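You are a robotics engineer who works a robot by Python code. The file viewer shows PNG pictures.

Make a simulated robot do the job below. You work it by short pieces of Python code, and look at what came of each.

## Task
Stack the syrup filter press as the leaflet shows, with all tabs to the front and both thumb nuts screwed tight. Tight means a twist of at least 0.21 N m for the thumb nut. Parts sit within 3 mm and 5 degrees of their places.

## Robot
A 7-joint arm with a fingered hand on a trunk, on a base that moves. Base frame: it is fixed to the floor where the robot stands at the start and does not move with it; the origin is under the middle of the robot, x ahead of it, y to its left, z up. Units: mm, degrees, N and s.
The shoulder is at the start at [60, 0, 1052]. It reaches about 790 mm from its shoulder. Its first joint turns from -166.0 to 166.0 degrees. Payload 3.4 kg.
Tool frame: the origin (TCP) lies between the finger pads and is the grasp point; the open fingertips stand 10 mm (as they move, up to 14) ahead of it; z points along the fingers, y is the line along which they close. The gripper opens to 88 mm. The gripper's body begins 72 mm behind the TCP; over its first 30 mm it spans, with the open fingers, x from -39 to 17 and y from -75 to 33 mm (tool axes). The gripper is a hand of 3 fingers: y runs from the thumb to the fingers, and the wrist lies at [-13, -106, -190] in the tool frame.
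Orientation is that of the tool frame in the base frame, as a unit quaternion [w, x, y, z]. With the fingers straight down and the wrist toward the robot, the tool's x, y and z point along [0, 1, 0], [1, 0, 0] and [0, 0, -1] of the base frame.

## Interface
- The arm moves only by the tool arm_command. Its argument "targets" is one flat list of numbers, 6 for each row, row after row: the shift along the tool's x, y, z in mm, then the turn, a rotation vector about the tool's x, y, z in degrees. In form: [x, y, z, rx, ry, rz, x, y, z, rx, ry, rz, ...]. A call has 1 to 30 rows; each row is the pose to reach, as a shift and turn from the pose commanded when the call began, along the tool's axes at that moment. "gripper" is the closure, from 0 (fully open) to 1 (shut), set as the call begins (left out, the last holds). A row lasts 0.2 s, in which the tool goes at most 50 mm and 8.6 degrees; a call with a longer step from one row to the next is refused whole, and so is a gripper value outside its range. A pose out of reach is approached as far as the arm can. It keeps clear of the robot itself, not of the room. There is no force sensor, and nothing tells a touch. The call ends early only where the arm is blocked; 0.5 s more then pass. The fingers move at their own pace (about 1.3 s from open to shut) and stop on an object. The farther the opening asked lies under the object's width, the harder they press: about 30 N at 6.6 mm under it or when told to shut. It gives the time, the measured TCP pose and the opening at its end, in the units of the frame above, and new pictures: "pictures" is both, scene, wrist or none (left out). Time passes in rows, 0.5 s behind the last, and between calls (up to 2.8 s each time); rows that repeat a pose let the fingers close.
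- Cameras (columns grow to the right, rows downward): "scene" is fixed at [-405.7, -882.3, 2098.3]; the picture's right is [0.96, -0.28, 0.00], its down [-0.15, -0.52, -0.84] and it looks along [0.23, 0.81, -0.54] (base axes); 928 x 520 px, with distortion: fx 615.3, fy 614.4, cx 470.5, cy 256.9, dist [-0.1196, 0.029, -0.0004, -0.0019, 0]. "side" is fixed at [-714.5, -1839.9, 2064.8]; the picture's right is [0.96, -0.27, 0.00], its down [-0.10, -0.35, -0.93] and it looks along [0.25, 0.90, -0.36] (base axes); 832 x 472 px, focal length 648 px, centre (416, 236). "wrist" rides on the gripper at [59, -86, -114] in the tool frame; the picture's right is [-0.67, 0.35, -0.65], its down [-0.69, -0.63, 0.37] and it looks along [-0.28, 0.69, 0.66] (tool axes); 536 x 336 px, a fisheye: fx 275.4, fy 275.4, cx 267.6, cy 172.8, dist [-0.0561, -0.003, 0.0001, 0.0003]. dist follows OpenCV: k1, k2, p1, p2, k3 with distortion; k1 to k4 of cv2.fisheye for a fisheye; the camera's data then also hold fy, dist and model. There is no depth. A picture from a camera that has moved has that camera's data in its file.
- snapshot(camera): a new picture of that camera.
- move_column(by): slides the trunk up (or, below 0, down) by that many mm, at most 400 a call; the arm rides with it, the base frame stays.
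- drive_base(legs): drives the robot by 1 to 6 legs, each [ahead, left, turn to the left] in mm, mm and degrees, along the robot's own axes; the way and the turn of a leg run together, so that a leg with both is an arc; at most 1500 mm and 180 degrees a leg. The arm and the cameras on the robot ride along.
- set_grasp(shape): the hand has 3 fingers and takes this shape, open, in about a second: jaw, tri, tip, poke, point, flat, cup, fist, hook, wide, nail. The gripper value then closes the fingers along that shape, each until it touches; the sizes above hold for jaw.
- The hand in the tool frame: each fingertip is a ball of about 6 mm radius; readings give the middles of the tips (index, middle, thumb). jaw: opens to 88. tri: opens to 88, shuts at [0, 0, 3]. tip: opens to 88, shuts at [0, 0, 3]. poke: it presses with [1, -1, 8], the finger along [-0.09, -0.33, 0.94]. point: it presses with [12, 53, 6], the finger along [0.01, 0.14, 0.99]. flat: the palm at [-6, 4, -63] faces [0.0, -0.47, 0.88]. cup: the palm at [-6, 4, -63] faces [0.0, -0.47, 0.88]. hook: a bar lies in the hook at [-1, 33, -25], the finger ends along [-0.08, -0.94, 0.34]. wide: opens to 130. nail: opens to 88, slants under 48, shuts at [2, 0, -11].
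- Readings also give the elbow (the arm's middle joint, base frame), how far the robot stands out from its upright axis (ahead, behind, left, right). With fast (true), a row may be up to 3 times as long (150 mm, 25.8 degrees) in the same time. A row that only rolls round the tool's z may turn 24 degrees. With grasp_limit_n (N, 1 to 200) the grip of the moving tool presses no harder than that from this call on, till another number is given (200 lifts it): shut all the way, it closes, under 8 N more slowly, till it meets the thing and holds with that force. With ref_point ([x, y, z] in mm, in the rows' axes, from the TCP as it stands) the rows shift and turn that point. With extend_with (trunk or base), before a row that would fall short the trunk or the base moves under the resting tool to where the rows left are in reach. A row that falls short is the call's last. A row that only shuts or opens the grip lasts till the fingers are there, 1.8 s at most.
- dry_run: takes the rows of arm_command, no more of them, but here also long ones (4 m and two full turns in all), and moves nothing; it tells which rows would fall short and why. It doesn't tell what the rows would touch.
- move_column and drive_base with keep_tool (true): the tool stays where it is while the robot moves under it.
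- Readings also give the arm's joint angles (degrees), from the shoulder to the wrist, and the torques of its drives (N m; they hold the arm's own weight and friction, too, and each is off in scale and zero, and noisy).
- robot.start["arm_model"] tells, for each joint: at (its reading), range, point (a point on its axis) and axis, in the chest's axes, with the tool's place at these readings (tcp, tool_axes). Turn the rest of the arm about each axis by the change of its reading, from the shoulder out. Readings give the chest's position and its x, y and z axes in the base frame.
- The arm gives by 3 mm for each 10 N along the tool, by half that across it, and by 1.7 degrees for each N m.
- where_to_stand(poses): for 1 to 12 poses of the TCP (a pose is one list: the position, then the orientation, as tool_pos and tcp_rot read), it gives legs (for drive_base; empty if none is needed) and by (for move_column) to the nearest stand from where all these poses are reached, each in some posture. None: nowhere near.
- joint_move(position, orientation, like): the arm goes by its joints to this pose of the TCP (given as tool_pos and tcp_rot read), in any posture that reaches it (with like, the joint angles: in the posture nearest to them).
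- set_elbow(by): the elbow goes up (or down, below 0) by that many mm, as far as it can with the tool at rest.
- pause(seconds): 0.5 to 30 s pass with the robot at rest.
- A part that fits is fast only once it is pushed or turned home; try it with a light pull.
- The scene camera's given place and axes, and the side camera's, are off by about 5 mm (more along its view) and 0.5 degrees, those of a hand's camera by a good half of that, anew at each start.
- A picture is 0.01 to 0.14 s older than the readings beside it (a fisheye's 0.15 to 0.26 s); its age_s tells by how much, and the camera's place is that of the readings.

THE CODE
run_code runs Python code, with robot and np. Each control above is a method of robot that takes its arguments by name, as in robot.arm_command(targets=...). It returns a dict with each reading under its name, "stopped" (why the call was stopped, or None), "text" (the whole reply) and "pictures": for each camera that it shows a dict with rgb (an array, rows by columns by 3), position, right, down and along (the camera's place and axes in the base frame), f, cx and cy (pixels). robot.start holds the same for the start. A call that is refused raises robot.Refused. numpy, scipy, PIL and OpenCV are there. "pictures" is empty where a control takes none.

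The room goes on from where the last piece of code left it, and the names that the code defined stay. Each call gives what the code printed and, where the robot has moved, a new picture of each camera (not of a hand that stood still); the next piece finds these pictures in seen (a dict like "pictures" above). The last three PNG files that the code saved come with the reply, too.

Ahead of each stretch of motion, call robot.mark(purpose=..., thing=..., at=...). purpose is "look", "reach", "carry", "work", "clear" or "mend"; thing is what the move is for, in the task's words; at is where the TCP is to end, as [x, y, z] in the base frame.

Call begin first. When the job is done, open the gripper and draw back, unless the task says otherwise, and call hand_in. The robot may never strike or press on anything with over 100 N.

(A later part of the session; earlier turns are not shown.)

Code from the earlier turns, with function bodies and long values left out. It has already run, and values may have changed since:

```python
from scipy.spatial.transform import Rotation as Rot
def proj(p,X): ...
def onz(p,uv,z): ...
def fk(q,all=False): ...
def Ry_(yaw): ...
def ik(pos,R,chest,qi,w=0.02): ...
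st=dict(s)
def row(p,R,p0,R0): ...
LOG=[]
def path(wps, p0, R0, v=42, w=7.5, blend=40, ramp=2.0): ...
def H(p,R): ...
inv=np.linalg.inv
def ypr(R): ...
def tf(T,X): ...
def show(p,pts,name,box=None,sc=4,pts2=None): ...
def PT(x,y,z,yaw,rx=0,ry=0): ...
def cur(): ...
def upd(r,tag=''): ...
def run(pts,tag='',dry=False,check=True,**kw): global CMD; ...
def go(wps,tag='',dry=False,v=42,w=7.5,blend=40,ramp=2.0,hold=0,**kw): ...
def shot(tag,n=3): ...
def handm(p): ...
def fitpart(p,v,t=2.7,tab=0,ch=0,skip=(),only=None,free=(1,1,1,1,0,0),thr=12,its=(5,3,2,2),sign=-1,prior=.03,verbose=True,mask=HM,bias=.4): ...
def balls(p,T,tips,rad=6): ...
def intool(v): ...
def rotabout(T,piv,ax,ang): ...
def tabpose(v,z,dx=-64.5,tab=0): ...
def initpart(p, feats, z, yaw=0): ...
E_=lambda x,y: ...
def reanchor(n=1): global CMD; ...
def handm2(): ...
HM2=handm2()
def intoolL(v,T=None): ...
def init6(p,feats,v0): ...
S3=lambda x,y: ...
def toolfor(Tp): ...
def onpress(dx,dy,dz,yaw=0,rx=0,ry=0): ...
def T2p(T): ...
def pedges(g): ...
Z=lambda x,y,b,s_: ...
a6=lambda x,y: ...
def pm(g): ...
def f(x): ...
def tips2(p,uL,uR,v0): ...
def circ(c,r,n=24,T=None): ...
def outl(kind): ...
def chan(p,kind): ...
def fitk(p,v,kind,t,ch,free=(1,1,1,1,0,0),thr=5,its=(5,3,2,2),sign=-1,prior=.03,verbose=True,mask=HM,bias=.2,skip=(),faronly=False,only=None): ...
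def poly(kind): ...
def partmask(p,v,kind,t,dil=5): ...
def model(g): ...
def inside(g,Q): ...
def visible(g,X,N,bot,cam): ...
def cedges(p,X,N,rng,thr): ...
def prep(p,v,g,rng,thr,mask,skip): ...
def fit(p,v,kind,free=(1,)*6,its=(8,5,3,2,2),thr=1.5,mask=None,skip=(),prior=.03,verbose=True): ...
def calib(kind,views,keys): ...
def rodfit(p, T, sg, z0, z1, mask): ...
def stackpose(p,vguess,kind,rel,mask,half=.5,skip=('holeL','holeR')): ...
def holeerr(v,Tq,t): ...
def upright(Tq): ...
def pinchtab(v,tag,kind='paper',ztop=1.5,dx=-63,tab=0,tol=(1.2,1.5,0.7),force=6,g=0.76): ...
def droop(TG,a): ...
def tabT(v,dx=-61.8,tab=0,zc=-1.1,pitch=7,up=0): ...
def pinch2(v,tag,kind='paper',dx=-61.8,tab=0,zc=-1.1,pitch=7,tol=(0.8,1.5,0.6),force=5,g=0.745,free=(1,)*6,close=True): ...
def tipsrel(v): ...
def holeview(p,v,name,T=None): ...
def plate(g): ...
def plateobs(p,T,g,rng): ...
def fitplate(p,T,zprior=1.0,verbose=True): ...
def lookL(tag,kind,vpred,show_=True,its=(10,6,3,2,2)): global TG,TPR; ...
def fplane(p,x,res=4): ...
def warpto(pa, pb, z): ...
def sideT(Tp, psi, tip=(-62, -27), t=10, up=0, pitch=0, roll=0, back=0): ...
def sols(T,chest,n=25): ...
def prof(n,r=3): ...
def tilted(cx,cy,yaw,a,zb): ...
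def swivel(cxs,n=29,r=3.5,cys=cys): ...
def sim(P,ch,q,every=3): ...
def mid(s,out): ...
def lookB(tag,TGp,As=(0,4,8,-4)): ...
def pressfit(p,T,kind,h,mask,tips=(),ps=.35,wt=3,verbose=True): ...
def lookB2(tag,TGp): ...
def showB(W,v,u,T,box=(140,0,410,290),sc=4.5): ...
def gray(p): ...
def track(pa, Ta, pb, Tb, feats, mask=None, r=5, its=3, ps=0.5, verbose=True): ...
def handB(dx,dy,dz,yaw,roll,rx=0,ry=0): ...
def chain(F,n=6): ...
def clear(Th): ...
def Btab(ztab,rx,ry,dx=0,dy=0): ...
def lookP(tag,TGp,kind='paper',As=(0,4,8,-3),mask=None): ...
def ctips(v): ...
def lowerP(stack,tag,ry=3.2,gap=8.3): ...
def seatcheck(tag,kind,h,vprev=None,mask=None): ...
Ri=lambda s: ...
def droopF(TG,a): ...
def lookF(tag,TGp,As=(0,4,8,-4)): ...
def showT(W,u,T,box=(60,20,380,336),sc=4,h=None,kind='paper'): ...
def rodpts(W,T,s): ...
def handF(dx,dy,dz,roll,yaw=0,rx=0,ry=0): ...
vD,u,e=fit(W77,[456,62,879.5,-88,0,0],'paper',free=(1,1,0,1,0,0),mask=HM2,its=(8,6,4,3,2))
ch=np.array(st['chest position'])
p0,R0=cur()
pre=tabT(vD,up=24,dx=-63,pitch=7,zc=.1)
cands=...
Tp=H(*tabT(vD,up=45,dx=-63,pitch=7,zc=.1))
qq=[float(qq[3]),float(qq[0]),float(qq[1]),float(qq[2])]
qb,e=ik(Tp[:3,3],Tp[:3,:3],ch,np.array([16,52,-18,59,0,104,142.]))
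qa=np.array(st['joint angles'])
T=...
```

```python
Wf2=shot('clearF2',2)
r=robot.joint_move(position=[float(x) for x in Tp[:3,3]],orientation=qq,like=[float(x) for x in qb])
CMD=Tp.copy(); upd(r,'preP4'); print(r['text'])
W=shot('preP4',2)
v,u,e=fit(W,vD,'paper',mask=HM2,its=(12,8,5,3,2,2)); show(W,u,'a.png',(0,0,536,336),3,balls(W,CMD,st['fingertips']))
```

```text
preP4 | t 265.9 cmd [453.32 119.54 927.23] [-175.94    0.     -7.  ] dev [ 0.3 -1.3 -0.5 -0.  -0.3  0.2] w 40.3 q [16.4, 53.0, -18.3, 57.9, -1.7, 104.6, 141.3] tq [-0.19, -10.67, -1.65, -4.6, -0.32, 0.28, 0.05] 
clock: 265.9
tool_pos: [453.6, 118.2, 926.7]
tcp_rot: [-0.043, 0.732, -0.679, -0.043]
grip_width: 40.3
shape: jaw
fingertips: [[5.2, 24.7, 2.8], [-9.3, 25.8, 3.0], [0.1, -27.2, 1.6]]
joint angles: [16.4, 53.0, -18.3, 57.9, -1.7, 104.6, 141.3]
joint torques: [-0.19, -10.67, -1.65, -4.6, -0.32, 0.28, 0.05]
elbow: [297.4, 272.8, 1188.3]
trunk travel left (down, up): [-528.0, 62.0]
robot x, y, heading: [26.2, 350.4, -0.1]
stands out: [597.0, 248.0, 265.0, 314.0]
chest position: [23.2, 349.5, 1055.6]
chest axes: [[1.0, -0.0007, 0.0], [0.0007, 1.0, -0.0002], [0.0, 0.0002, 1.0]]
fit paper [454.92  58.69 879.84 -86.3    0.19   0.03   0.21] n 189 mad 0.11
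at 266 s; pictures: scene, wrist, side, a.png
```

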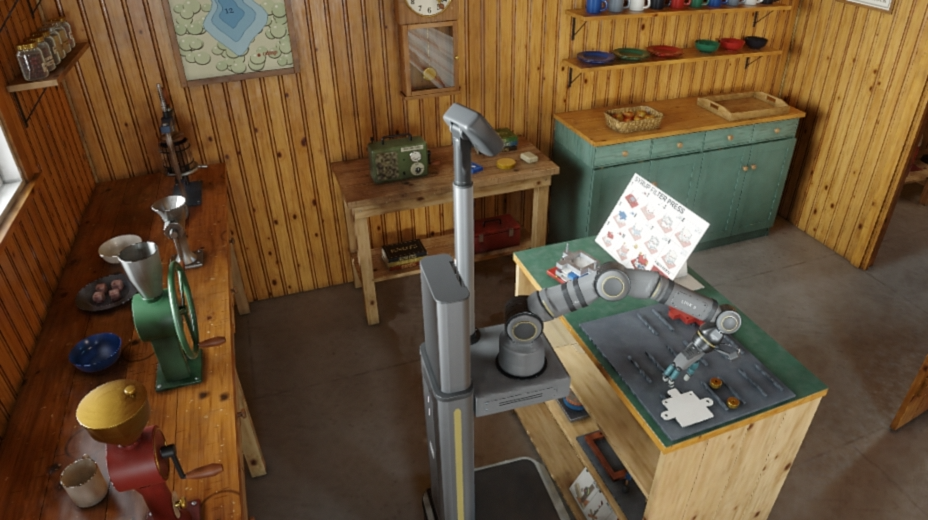

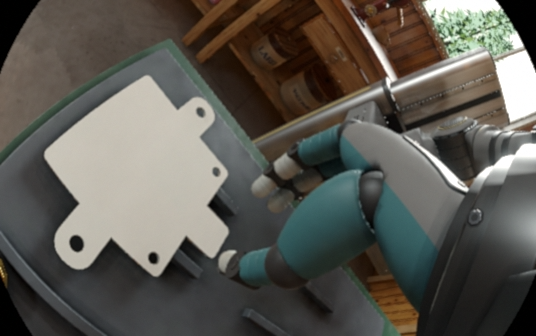

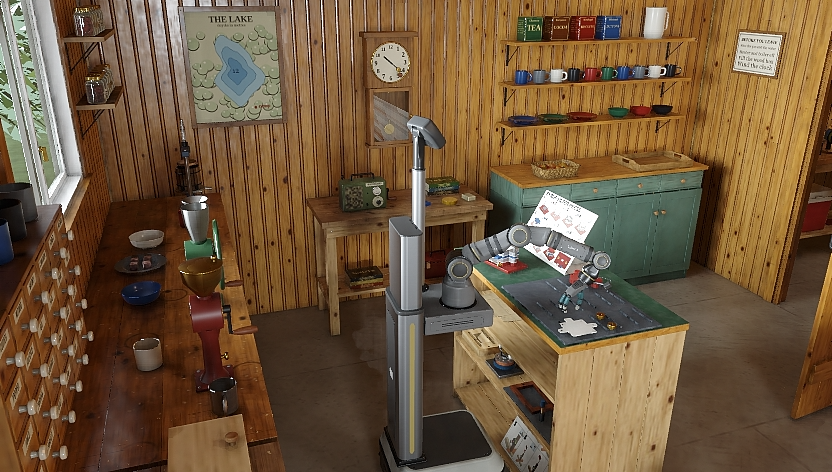

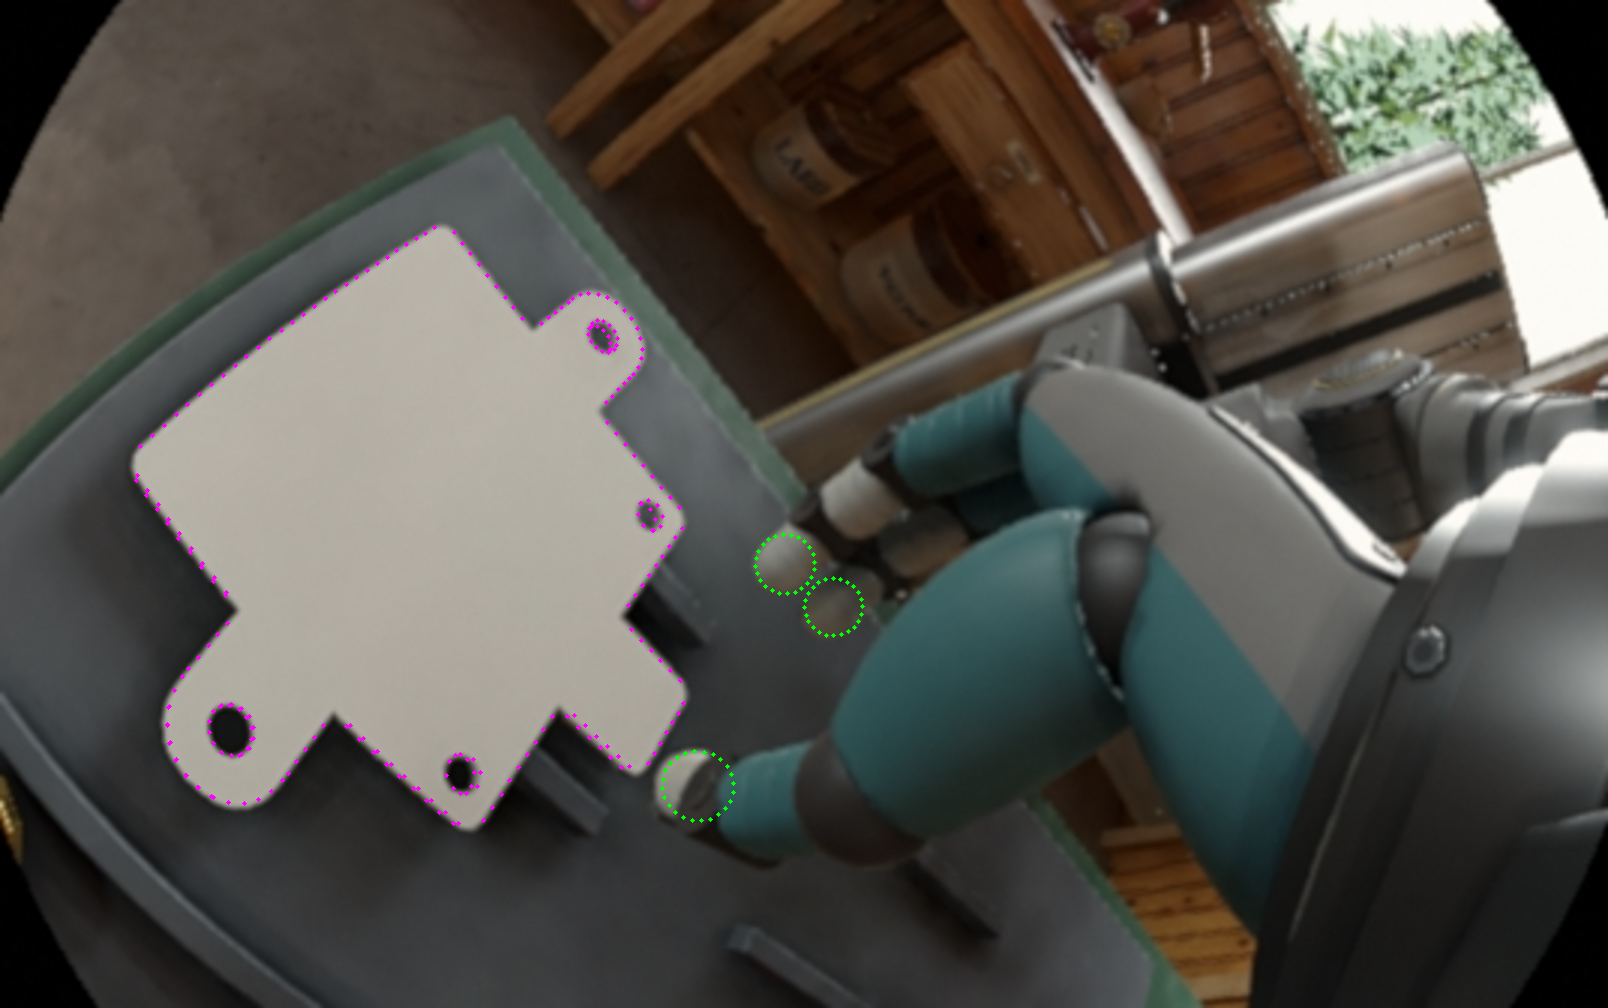

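```python
vP=v.copy()
for uv in [(703,642),(710,630),(597,832),(607,812)]:
    X=onz(W,[np.array(uv)/3],876.5); print(uv,tf(inv(PT(*vP)),X).round(1))
for tag,r,C in LOG:
    if tag in('atP3','fixP3','reP3','liftP3','halfP3'): print(tag,r['fingertips'])
T=H(*tabT(vP,zc=.1,pitch=13)); print(tf(inv(PT(*vP))@T,[[5,19,3],[-9,19,3],[0,-18,2.2]]).round(1), tf(inv(PT(*vP))@T,st['fingertips']).round(1))
```

```text
(703, 642) [[-74.2 -28.9  -3.3]]
(710, 630) [[-74.2 -33.2  -3.3]]
(597, 832) [[-75.6  29.9  -3.5]]
(607, 812) [[-75.2  24.4  -3.5]]
Traceback (most recent call last):
  File "code162", line 4, in <module>
    for tag,r,C in LOG:
        ^^^^^^^
ValueError: not enough values to unpack (expected 3, got 2)
at 266 s; pictures: none, as the robot has not moved
```

```python
for L in LOG:
    if L[0] in('atP3','fixP3','reP3','liftP3','halfP3'): print(L[0],L[1]['fingertips'])
T=H(*tabT(vP,zc=.1,pitch=13)); print(tf(inv(PT(*vP))@T,[[5,19,3],[-9,19,3],[0,-18,2.2]]).round(1), tf(inv(PT(*vP))@T,st['fingertips']).round(1))
```

```text
atP3 [[4.6, 28.1, 3.6], [-8.3, 27.6, 3.4], [0.8, -29.5, 1.7]]
fixP3 [[5.3, 29.0, 3.5], [-8.3, 27.6, 3.4], [0.8, -29.5, 1.7]]
liftP3 [[5.5, 18.9, 3.0], [-9.9, 20.3, 3.5], [0.6, -16.4, 2.3]]
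atP3 [[4.6, 25.7, 3.7], [-8.8, 25.7, 2.7], [-1.2, -25.8, 1.9]]
reP3 [[4.8, 26.2, 3.1], [-8.7, 25.5, 4.0], [0.1, -26.4, 3.1]]
fixP3 [[5.4, 24.4, 3.9], [-8.7, 25.5, 4.0], [0.1, -26.4, 3.1]]
liftP3 [[4.8, 17.2, 3.0], [-9.4, 16.9, 3.7], [0.5, -19.8, 2.1]]
halfP3 [[4.7, 16.8, 3.7], [-9.4, 16.9, 3.7], [0.5, -19.8, 2.1]]
[[-57.  -19.   -1.6]
 [-70.6 -19.    1.6]
 [-61.7  18.    0.3]] [[-56.8 -24.7  -1.4]
 [-70.9 -25.8   1.6]
 [-61.5  27.2   0.9]]
at 266 s; pictures: none, as the robot has not moved
```

```python
W6=shot('preP4',6)
Wb=dict(W6); Wb['rgb']=np.clip((W6['rgb'].astype(float)/255)**.6*300,0,255).astype(np.uint8)
Tq=PT(*vP)
L=[[x,y,-3] for x in np.arange(-80,-49,5) for y in(-32,-28,-24,24,28,32)]
show(Wb,proj(Wb,tf(Tq,L)),'a.png',(150,170,260,295),9)
show(Wb,None,'b.png',(150,170,260,295),9)
```

```text
at 266 s; pictures: a.png, b.png
```

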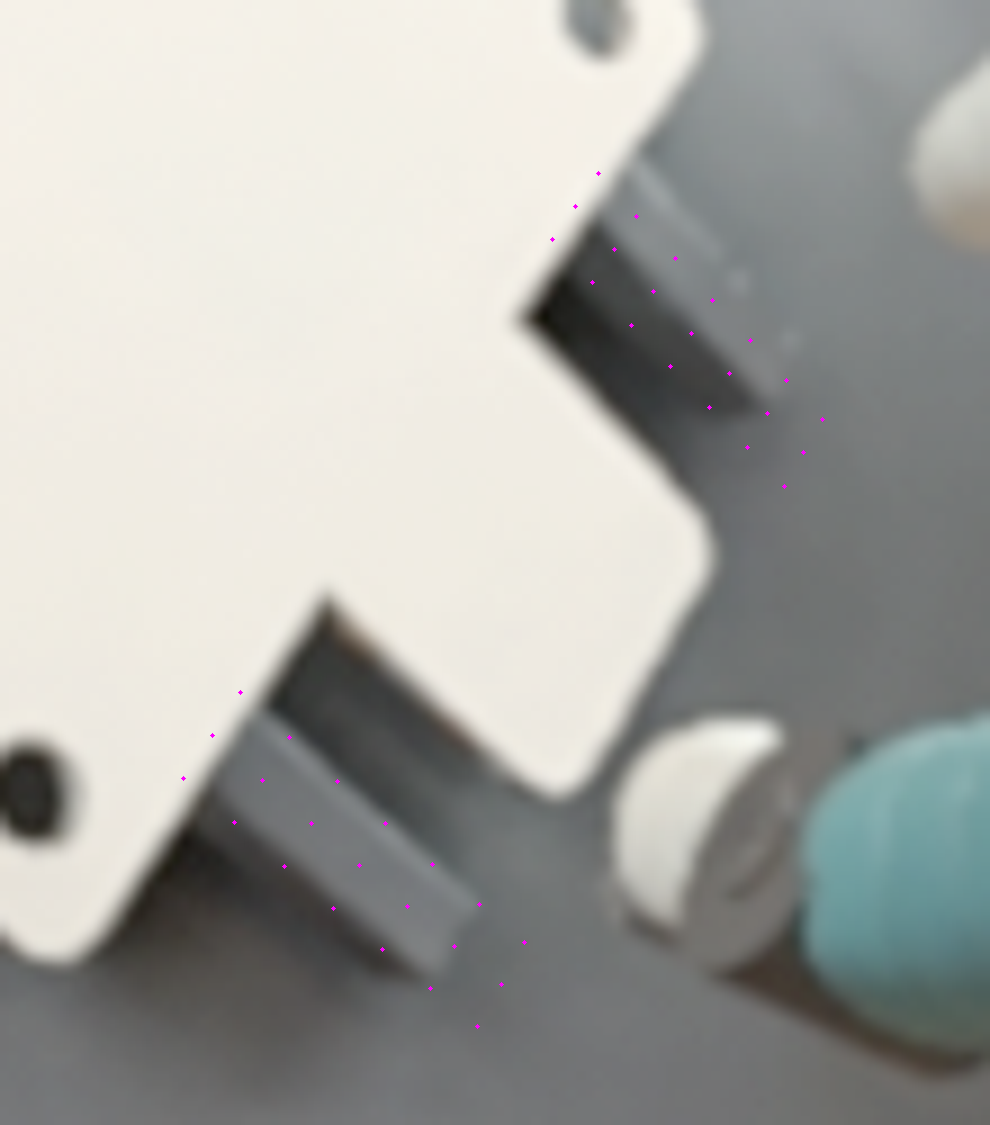

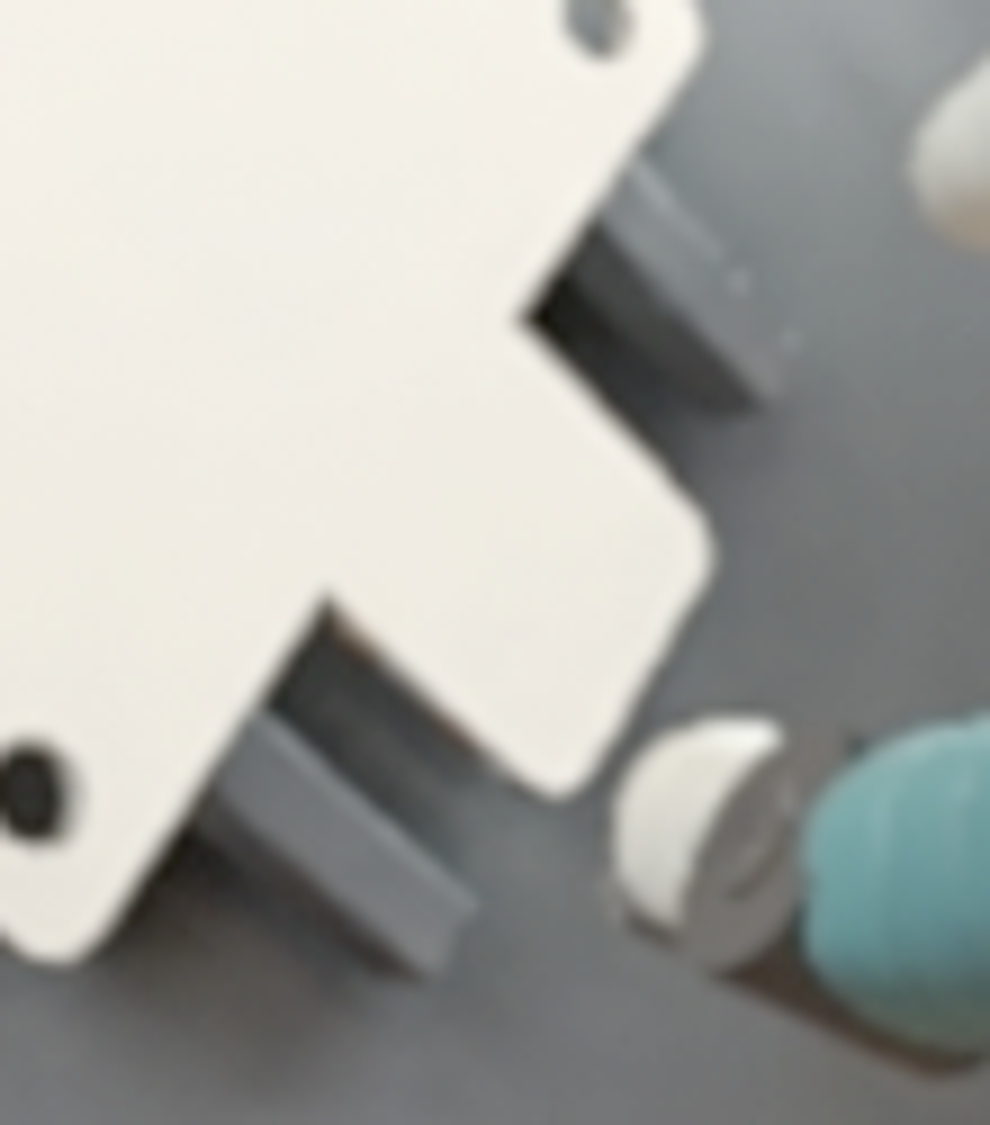

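```python
go([tabT(vP,dx=-62.3,tab=-1.3,zc=.1,pitch=13,up=8)],'atP4',v=14,w=2.5,ramp=1.5,gripper=0.683)
W=shot('atP4',4); v,u,e=fit(W,vP,'paper',mask=HM2,its=(8,5,3,2,2)); vP=v.copy()
tipsrel(v); ctips(v); print(st['fingertips'])
show(W,u,'a.png',(100,130,340,320),6,balls(W,CMD,st['fingertips']))
```

```text
atP4 | t 267.5 cmd [449.61 120.17 890.35] [-176.3     0.19  -13.03] dev [-1.4 -0.8 -0.3 -0.2 -0.1  0.1] w 28.4 q [19.6, 57.8, -16.6, 56.3, 1.4, 103.9, 138.4] tq [-0.02, -10.39, -1.42, -4.81, -0.19, 0.3, 0.06] 
fit paper [456.47  58.09 878.98 -86.2    0.32   0.05   0.1 ] n 181 mad 0.14
tips in part [[-58.1, -23.1, 7.3], [-71.4, -23.5, 10.1], [-62.7, 18.5, 9.5]]
closed tips [[-58.2, -21.7, 7.3], [-71.9, -21.6, 10.5], [-62.9, 15.3, 9.2]]
[[5.2, 20.4, 3.0], [-8.4, 20.9, 3.3], [0.1, -21.2, 1.8]]
at 267 s; pictures: scene, wrist, side, a.png
```

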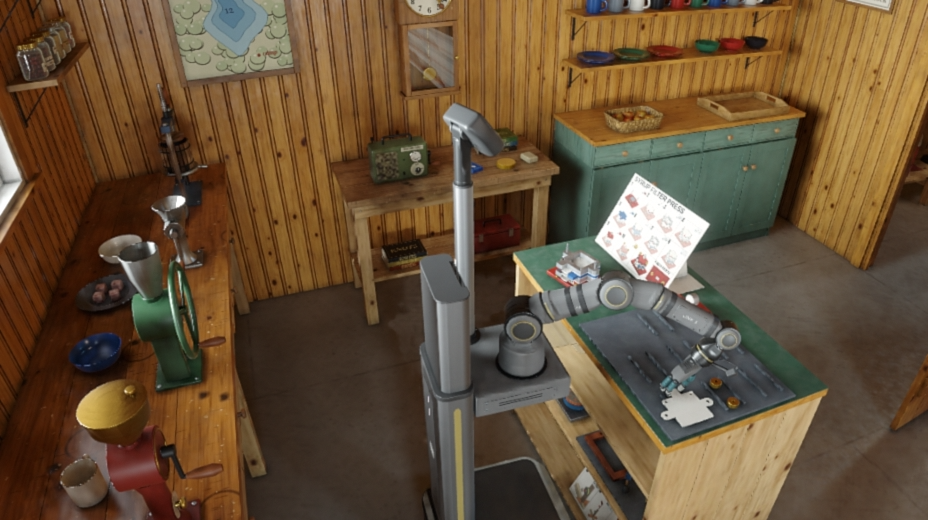

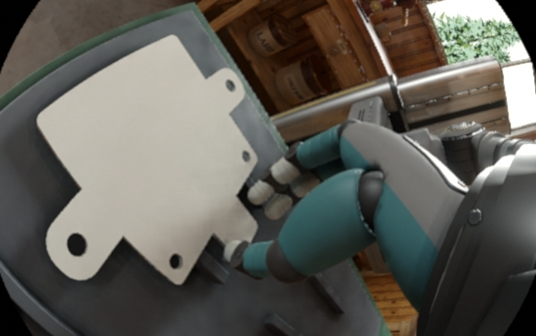

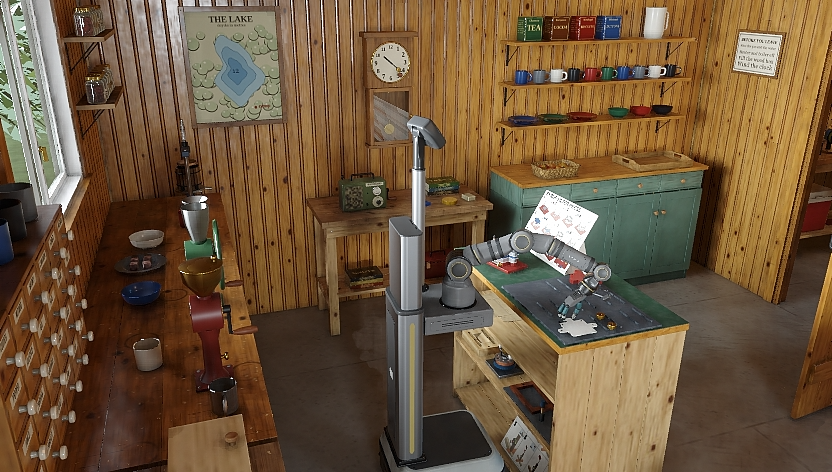

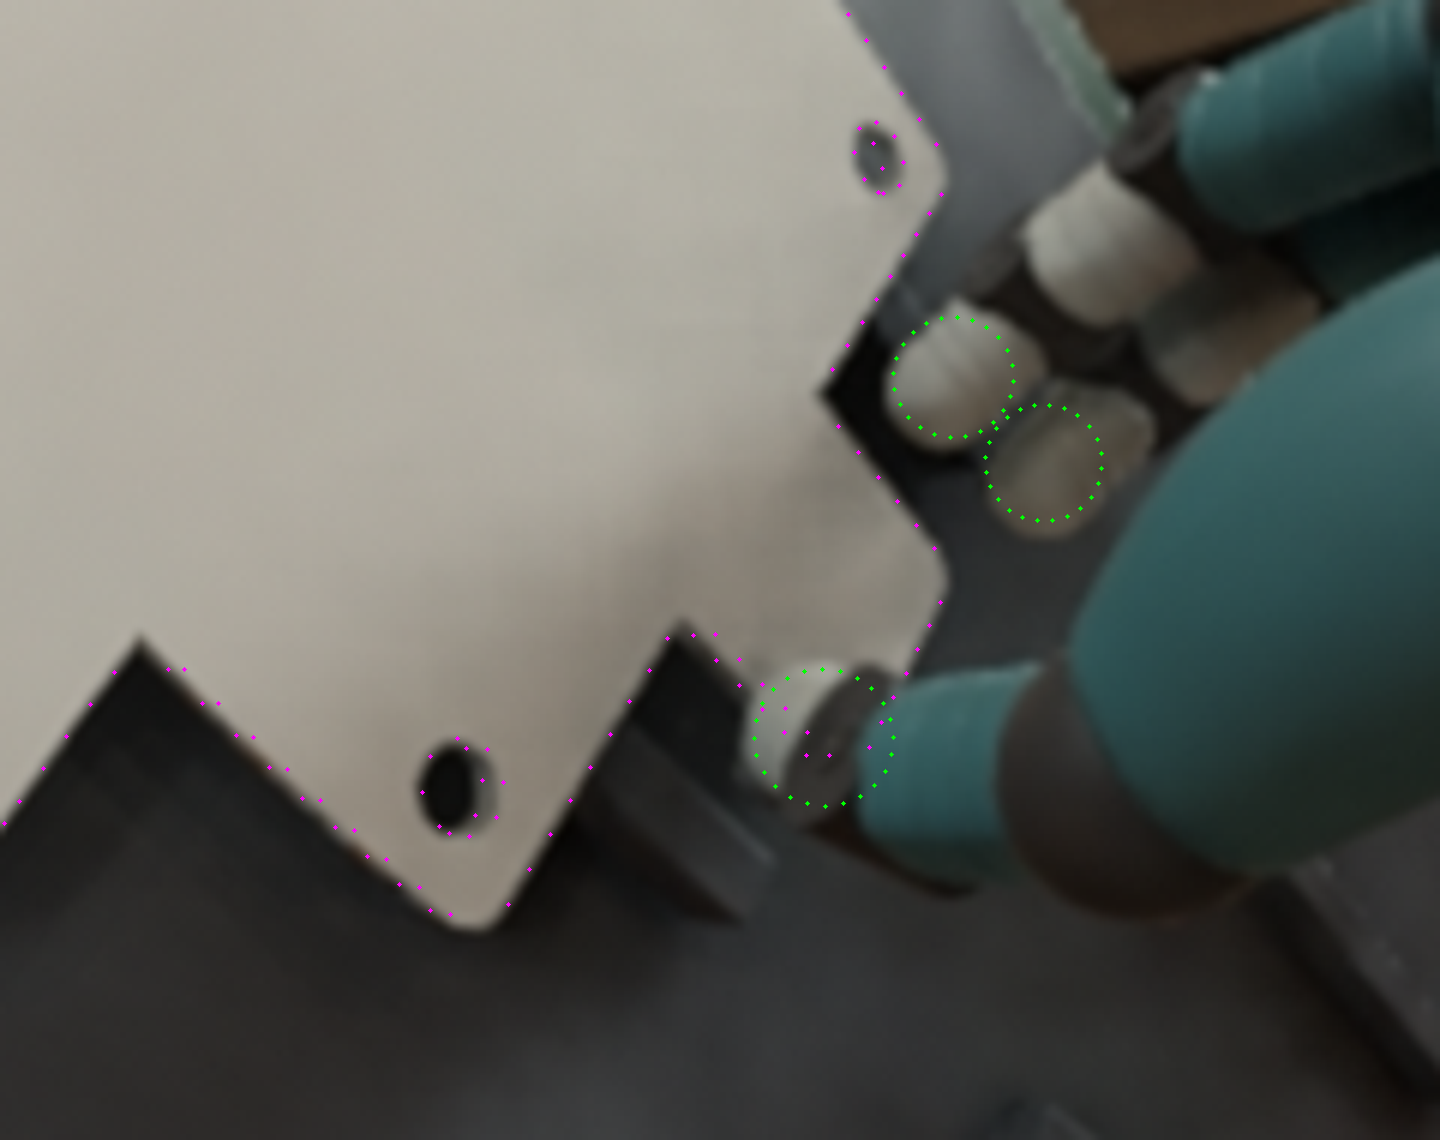

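```python
go([tabT(vP,dx=-61.9,tab=-.9,zc=.1,pitch=13,up=4),tabT(vP,dx=-61.8,tab=-1.2,zc=.1,pitch=13)],'fixP4',v=4,w=2.5,ramp=.8,blend=2)
W=shot('fixP4',4); v,u,e=fit(W,vP,'paper',mask=HM2,its=(8,5,3,2,2)); vP=v.copy()
tipsrel(v); ctips(v); print(st['fingertips'])
show(W,u,'a.png',(100,130,340,320),6,balls(W,CMD,st['fingertips']))
```

```text
fixP4 | t 268.8 cmd [451.2  119.07 881.5 ] [-176.2     0.32  -13.05] dev [-2.3 -1.4  0.5 -0.3 -0.  -0. ] w 27.7 q [19.9, 59.1, -16.6, 55.6, 1.7, 103.3, 138.5] tq [-0.12, -9.41, -0.48, -4.63, 0.24, -0.03, -0.02] 
fit paper [457.05  58.46 880.24 -84.39   0.21  -1.8    0.19] n 167 mad 0.13
tips in part [[-57.2, -20.4, -1.1], [-70.4, -20.5, 2.1], [-60.7, 19.2, 1.1]]
closed tips [[-57.4, -19.0, -1.0], [-70.9, -18.6, 2.6], [-60.8, 18.1, 1.1]]
[[5.2, 20.4, 3.0], [-8.4, 20.9, 3.3], [0.1, -19.1, 2.1]]
at 269 s; pictures: scene, wrist, side, a.png
```

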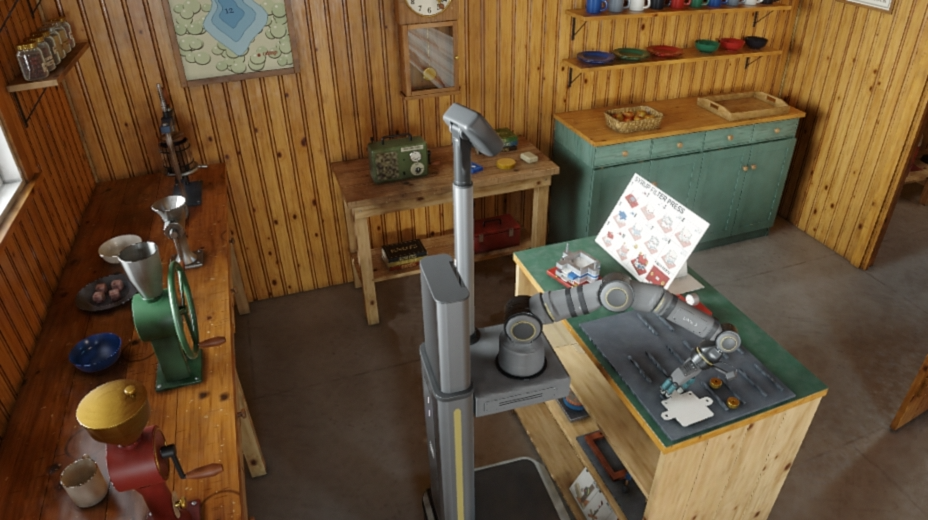

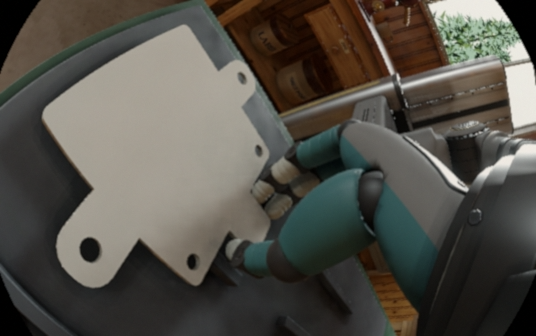

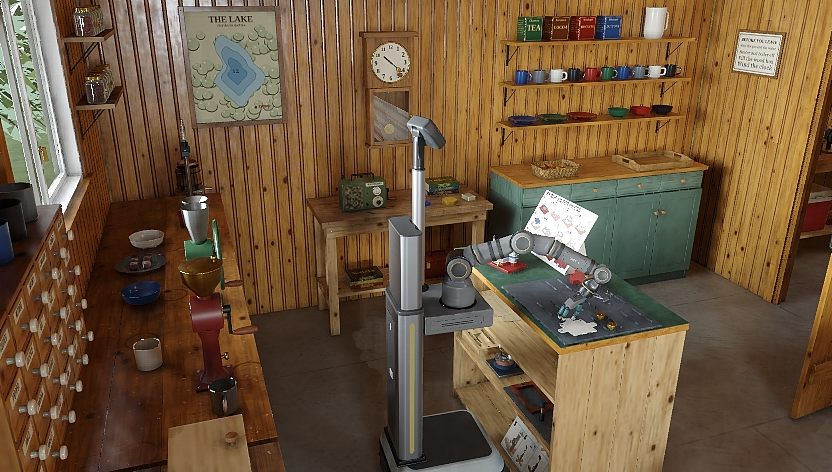

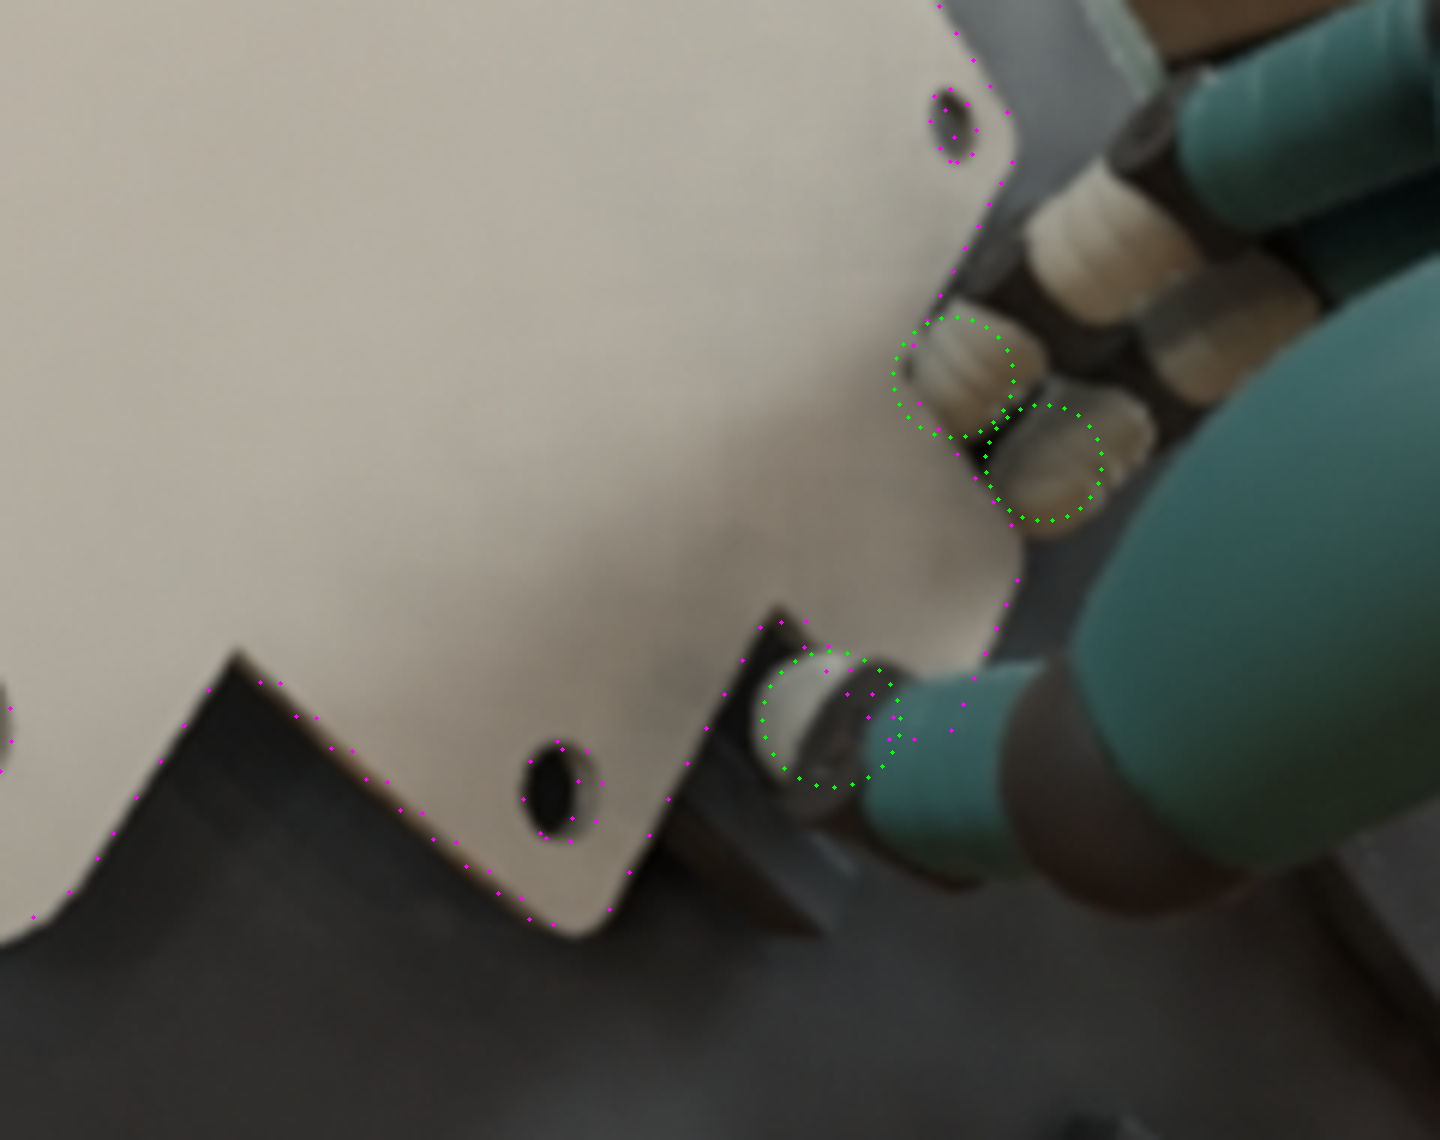

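```python
p0,R0=cur()
run([(p0+[0,0,-.5],R0)]*2,'gripP4',check=False,gripper=0.745,grasp_limit_n=9)
W=shot('gripP4',4); v,u,e=fit(W,vP,'paper',mask=HM2,its=(8,5,3,2,2)); vP=v.copy()
tipsrel(v); ctips(v); print(st['fingertips'])
show(W,u,'a.png',(100,130,340,320),6,balls(W,CMD,st['fingertips']))
```

```text
gripP4 | t 269.8 cmd [451.2  119.07 881.  ] [-176.2     0.32  -13.05] dev [-1.1 -1.   0.2 -0.3 -0.  -0. ] w 24.2 q [19.9, 59.4, -16.6, 55.3, 1.7, 103.3, 138.5] tq [-0.27, -10.77, -1.21, -4.32, -0.15, 0.23, 0.04] 
fit paper [456.33  60.34 891.39 -83.76   0.03 -14.41   0.33] n 166 mad 0.12
tips in part [[-57.6, -18.2, -0.5], [-69.1, -16.6, 6.2], [-60.8, 16.1, 3.5]]
closed tips [[-57.4, -17.9, -0.3], [-69.8, -17.3, 6.2], [-59.9, 19.3, 2.6]]
[[5.0, 19.3, 3.3], [-8.4, 18.3, 2.7], [-1.1, -14.8, 1.7]]
at 270 s; pictures: scene, wrist, side, a.png
```

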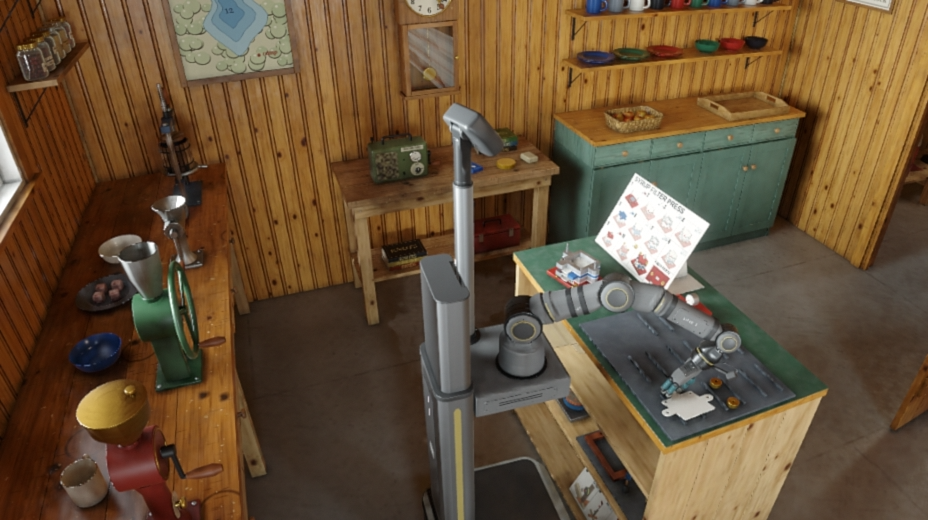

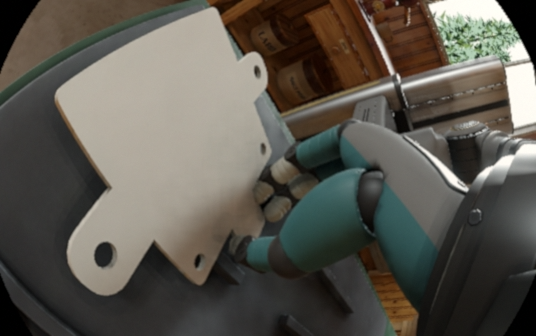

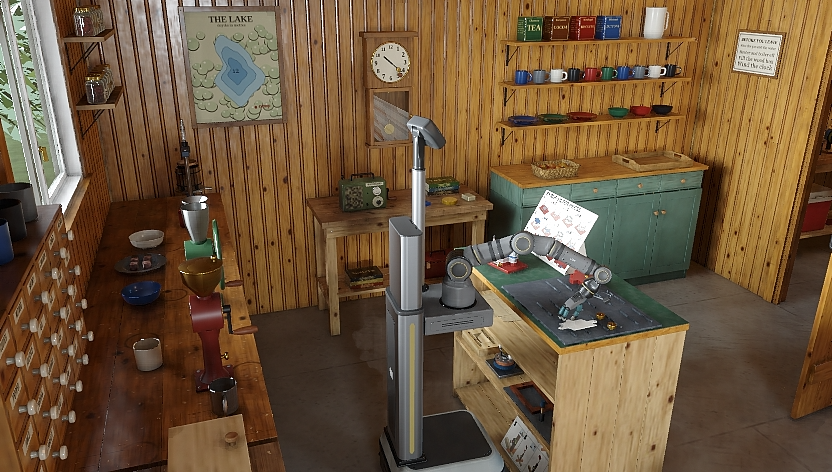

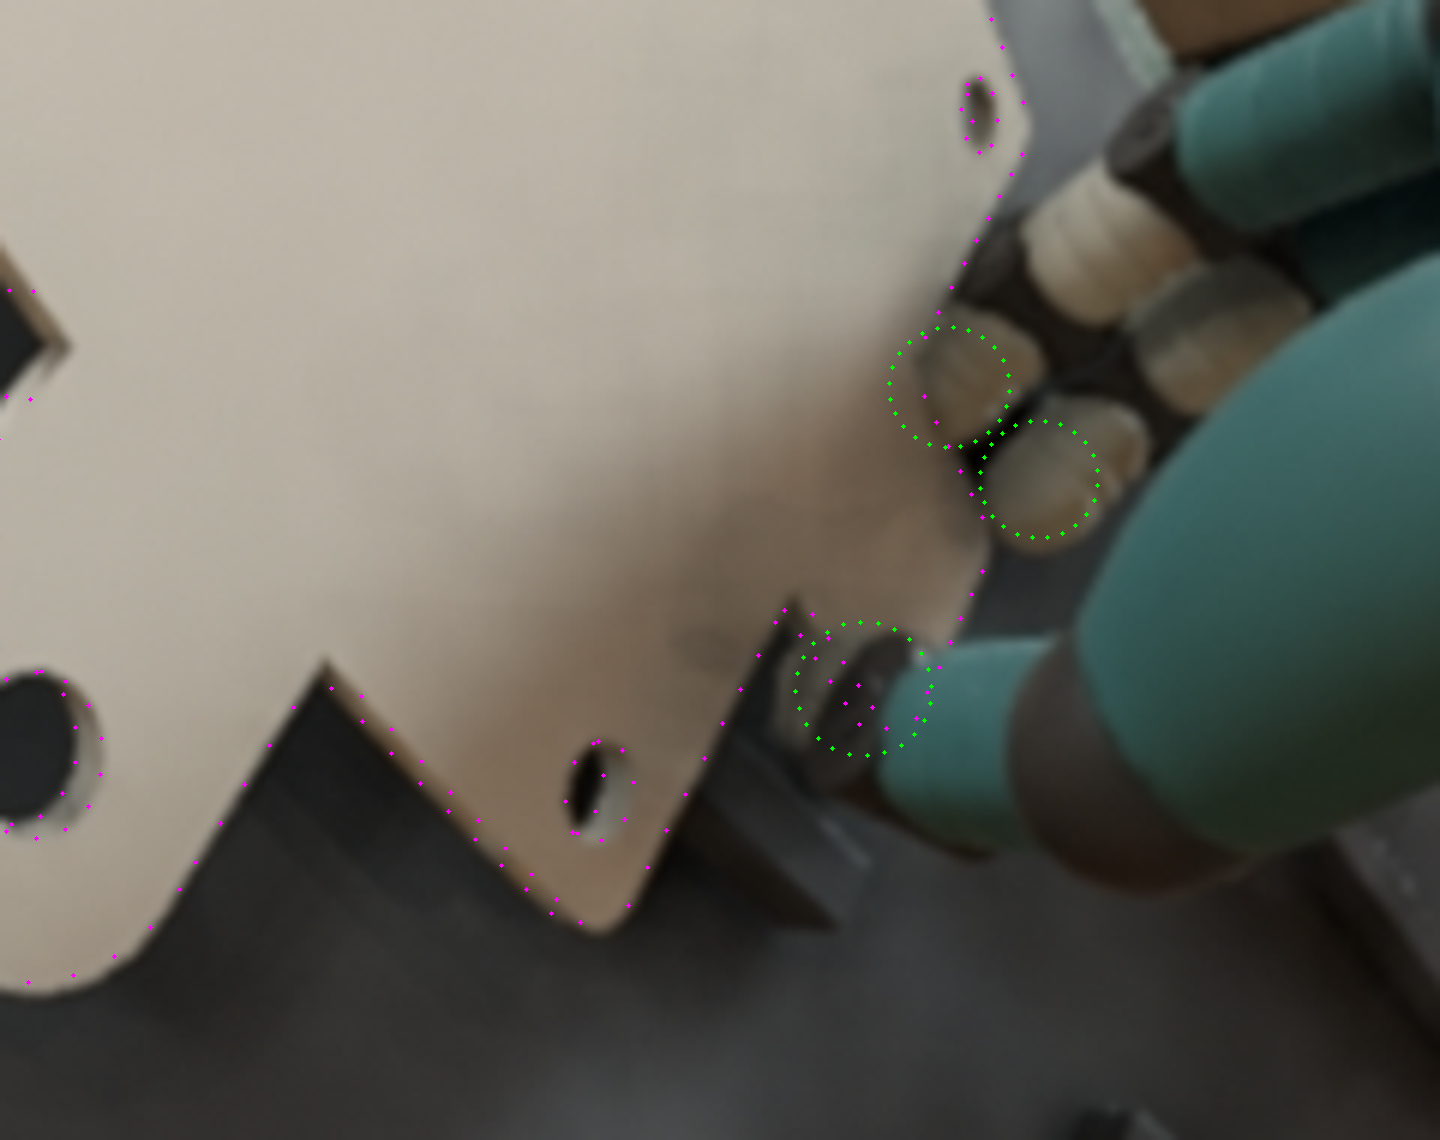

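```python
p0,R0=cur(); ex=PT(0,0,0,-86.2)[:3,0]
p1=p0-24*ex
robot.mark(purpose='mend',thing='filter paper',at=[float(x) for x in p1])
go([(p1,R0)],'slideP4',v=7,ramp=1.5)
W=shot('slideP4',2); v,u,e=fit(W,vP+np.r_[-24*ex,0,0,0],'paper',mask=HM2,its=(12,8,5,3,2,2)); vS=v.copy()
tipsrel(v); print(st['fingertips'])
show(W,u,'a.png',(0,0,400,336),3,balls(W,CMD,st['fingertips']))
```

```text
slideP4 | t 271.3 cmd [449.61 143.02 881.  ] [-176.2     0.32  -13.05] dev [ 0.8 -0.4  1.7 -0.3 -0.  -0. ] w 22.7 q [16.9, 55.9, -16.3, 61.5, 2.4, 101.1, 140.9] tq [-0.16, -9.63, -0.93, -4.49, 0.0, 0.3, -0.04] 
fit paper [452.92  82.27 892.26 -82.5   -5.51 -16.9    0.22] n 41 mad 0.59
tips in part [[-59.4, -12.9, 0.9], [-71.8, -11.9, 7.5], [-62.0, 20.0, 7.0]]
[[5.3, 18.0, 2.7], [-8.7, 17.4, 3.3], [-0.9, -15.0, 2.3]]
at 271 s; pictures: scene, wrist, side, a.png
```

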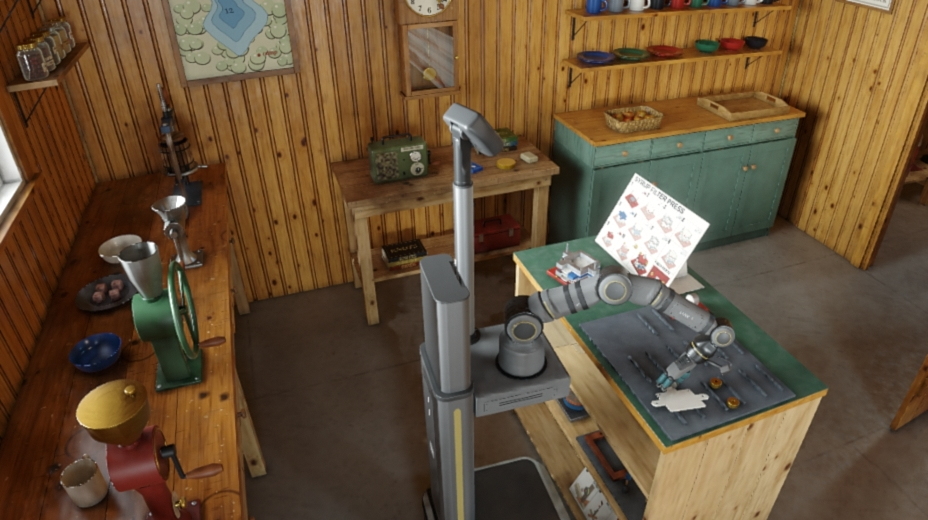

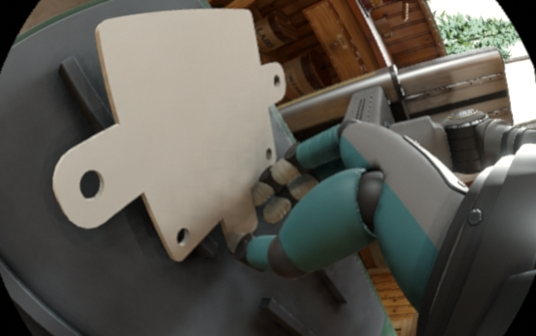

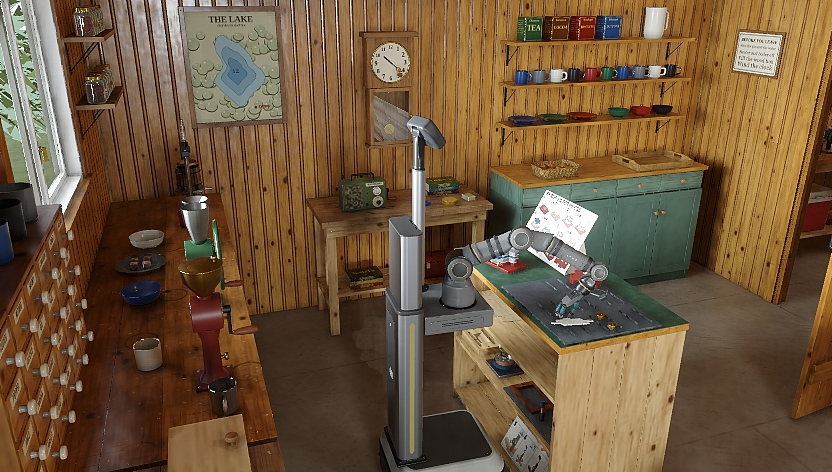

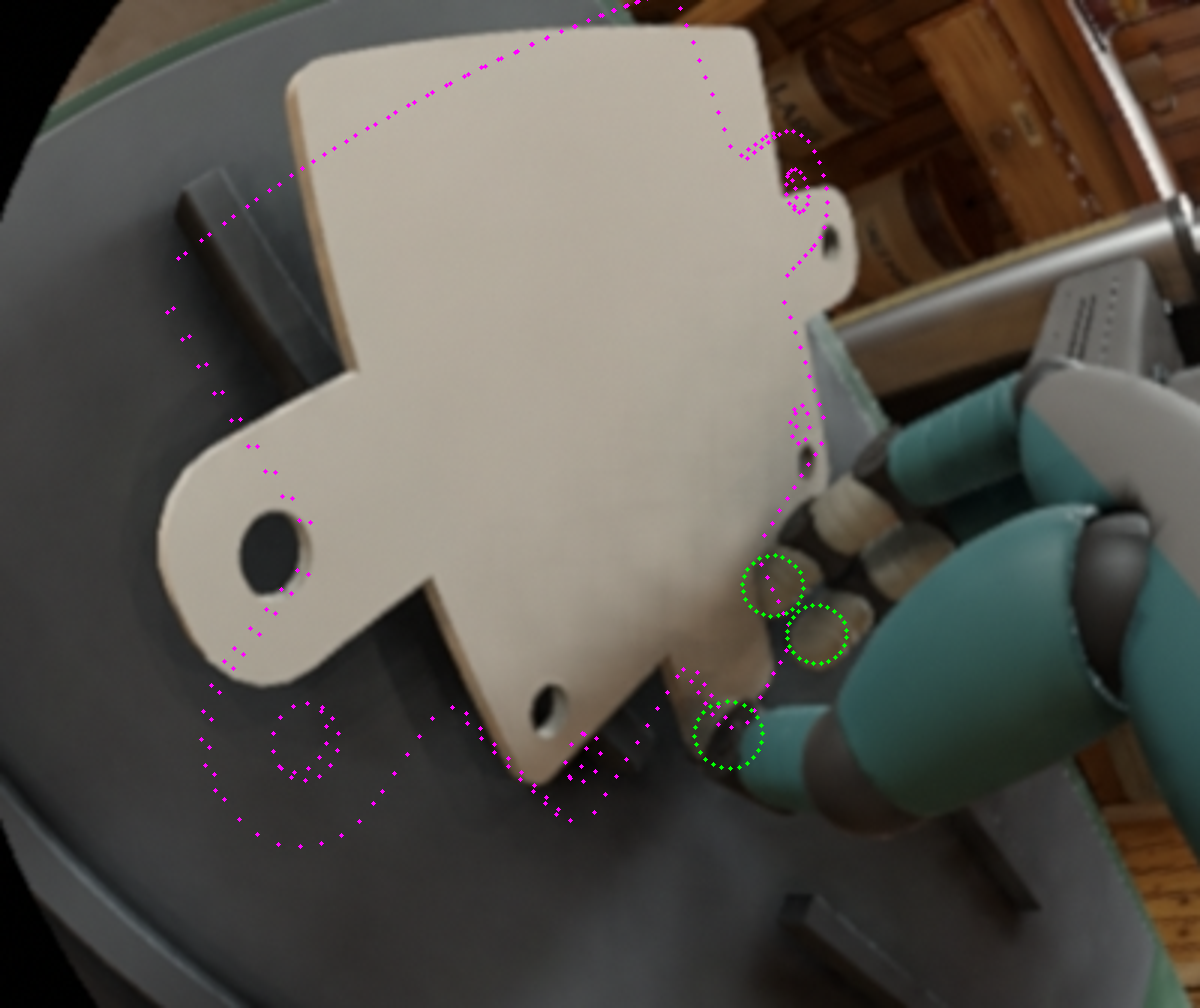

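```python
v0=init6(W,[([0,68.05,0],(274/3,552/3)),([0,-68.05,0],(829/3,240/3)),([50,50,0],(295/3,65/3)),([50,-50,0],(752/3,25/3)),([-50,50,0],(540/3,790/3)),([-50,13.4,0],(668/3,655/3))],[452,90,905,-84,0,-30])
v,u,e=fit(W,v0,'paper',mask=HM2,its=(8,5,3,2,2)); vS=v.copy(); tipsrel(v)
print(tf(PT(*v),[[-76,13,-3],[-76,-13,-3],[-50,28,-3],[-50,-28,-3],[50,0,0]]).round(1))
print(tf(inv(PT(456.47,58.09,878.98,-86.2))@PT(*v),[[-76,13,-3],[-76,-13,-3],[-50,28,-3],[-50,-28,-3],[50,0,0]]).round(1))
show(W,u,'a.png',(0,0,400,336),3,balls(W,CMD,st['fingertips']))
```

```text
init res 2.3887933304071396
fit paper [443.61  80.61 894.24 -97.27  -0.05 -18.08   0.42] n 171 mad 0.17
tips in part [[-57.4, -18.7, 0.7], [-69.5, -20.8, 7.3], [-68.3, 12.5, 6.3]]
[[465.5 149.7 867.8]
 [439.7 153.  867.8]
 [477.3 123.3 875.8]
 [421.7 130.4 875.9]
 [437.6  33.5 909.8]]
[[-90.8  15.1 -11.2]
 [-95.8 -10.4 -11.2]
 [-63.7  25.1  -3.1]
 [-74.4 -29.9  -3.1]
 [ 23.3 -20.5  30.8]]
at 271 s; pictures: a.png
```

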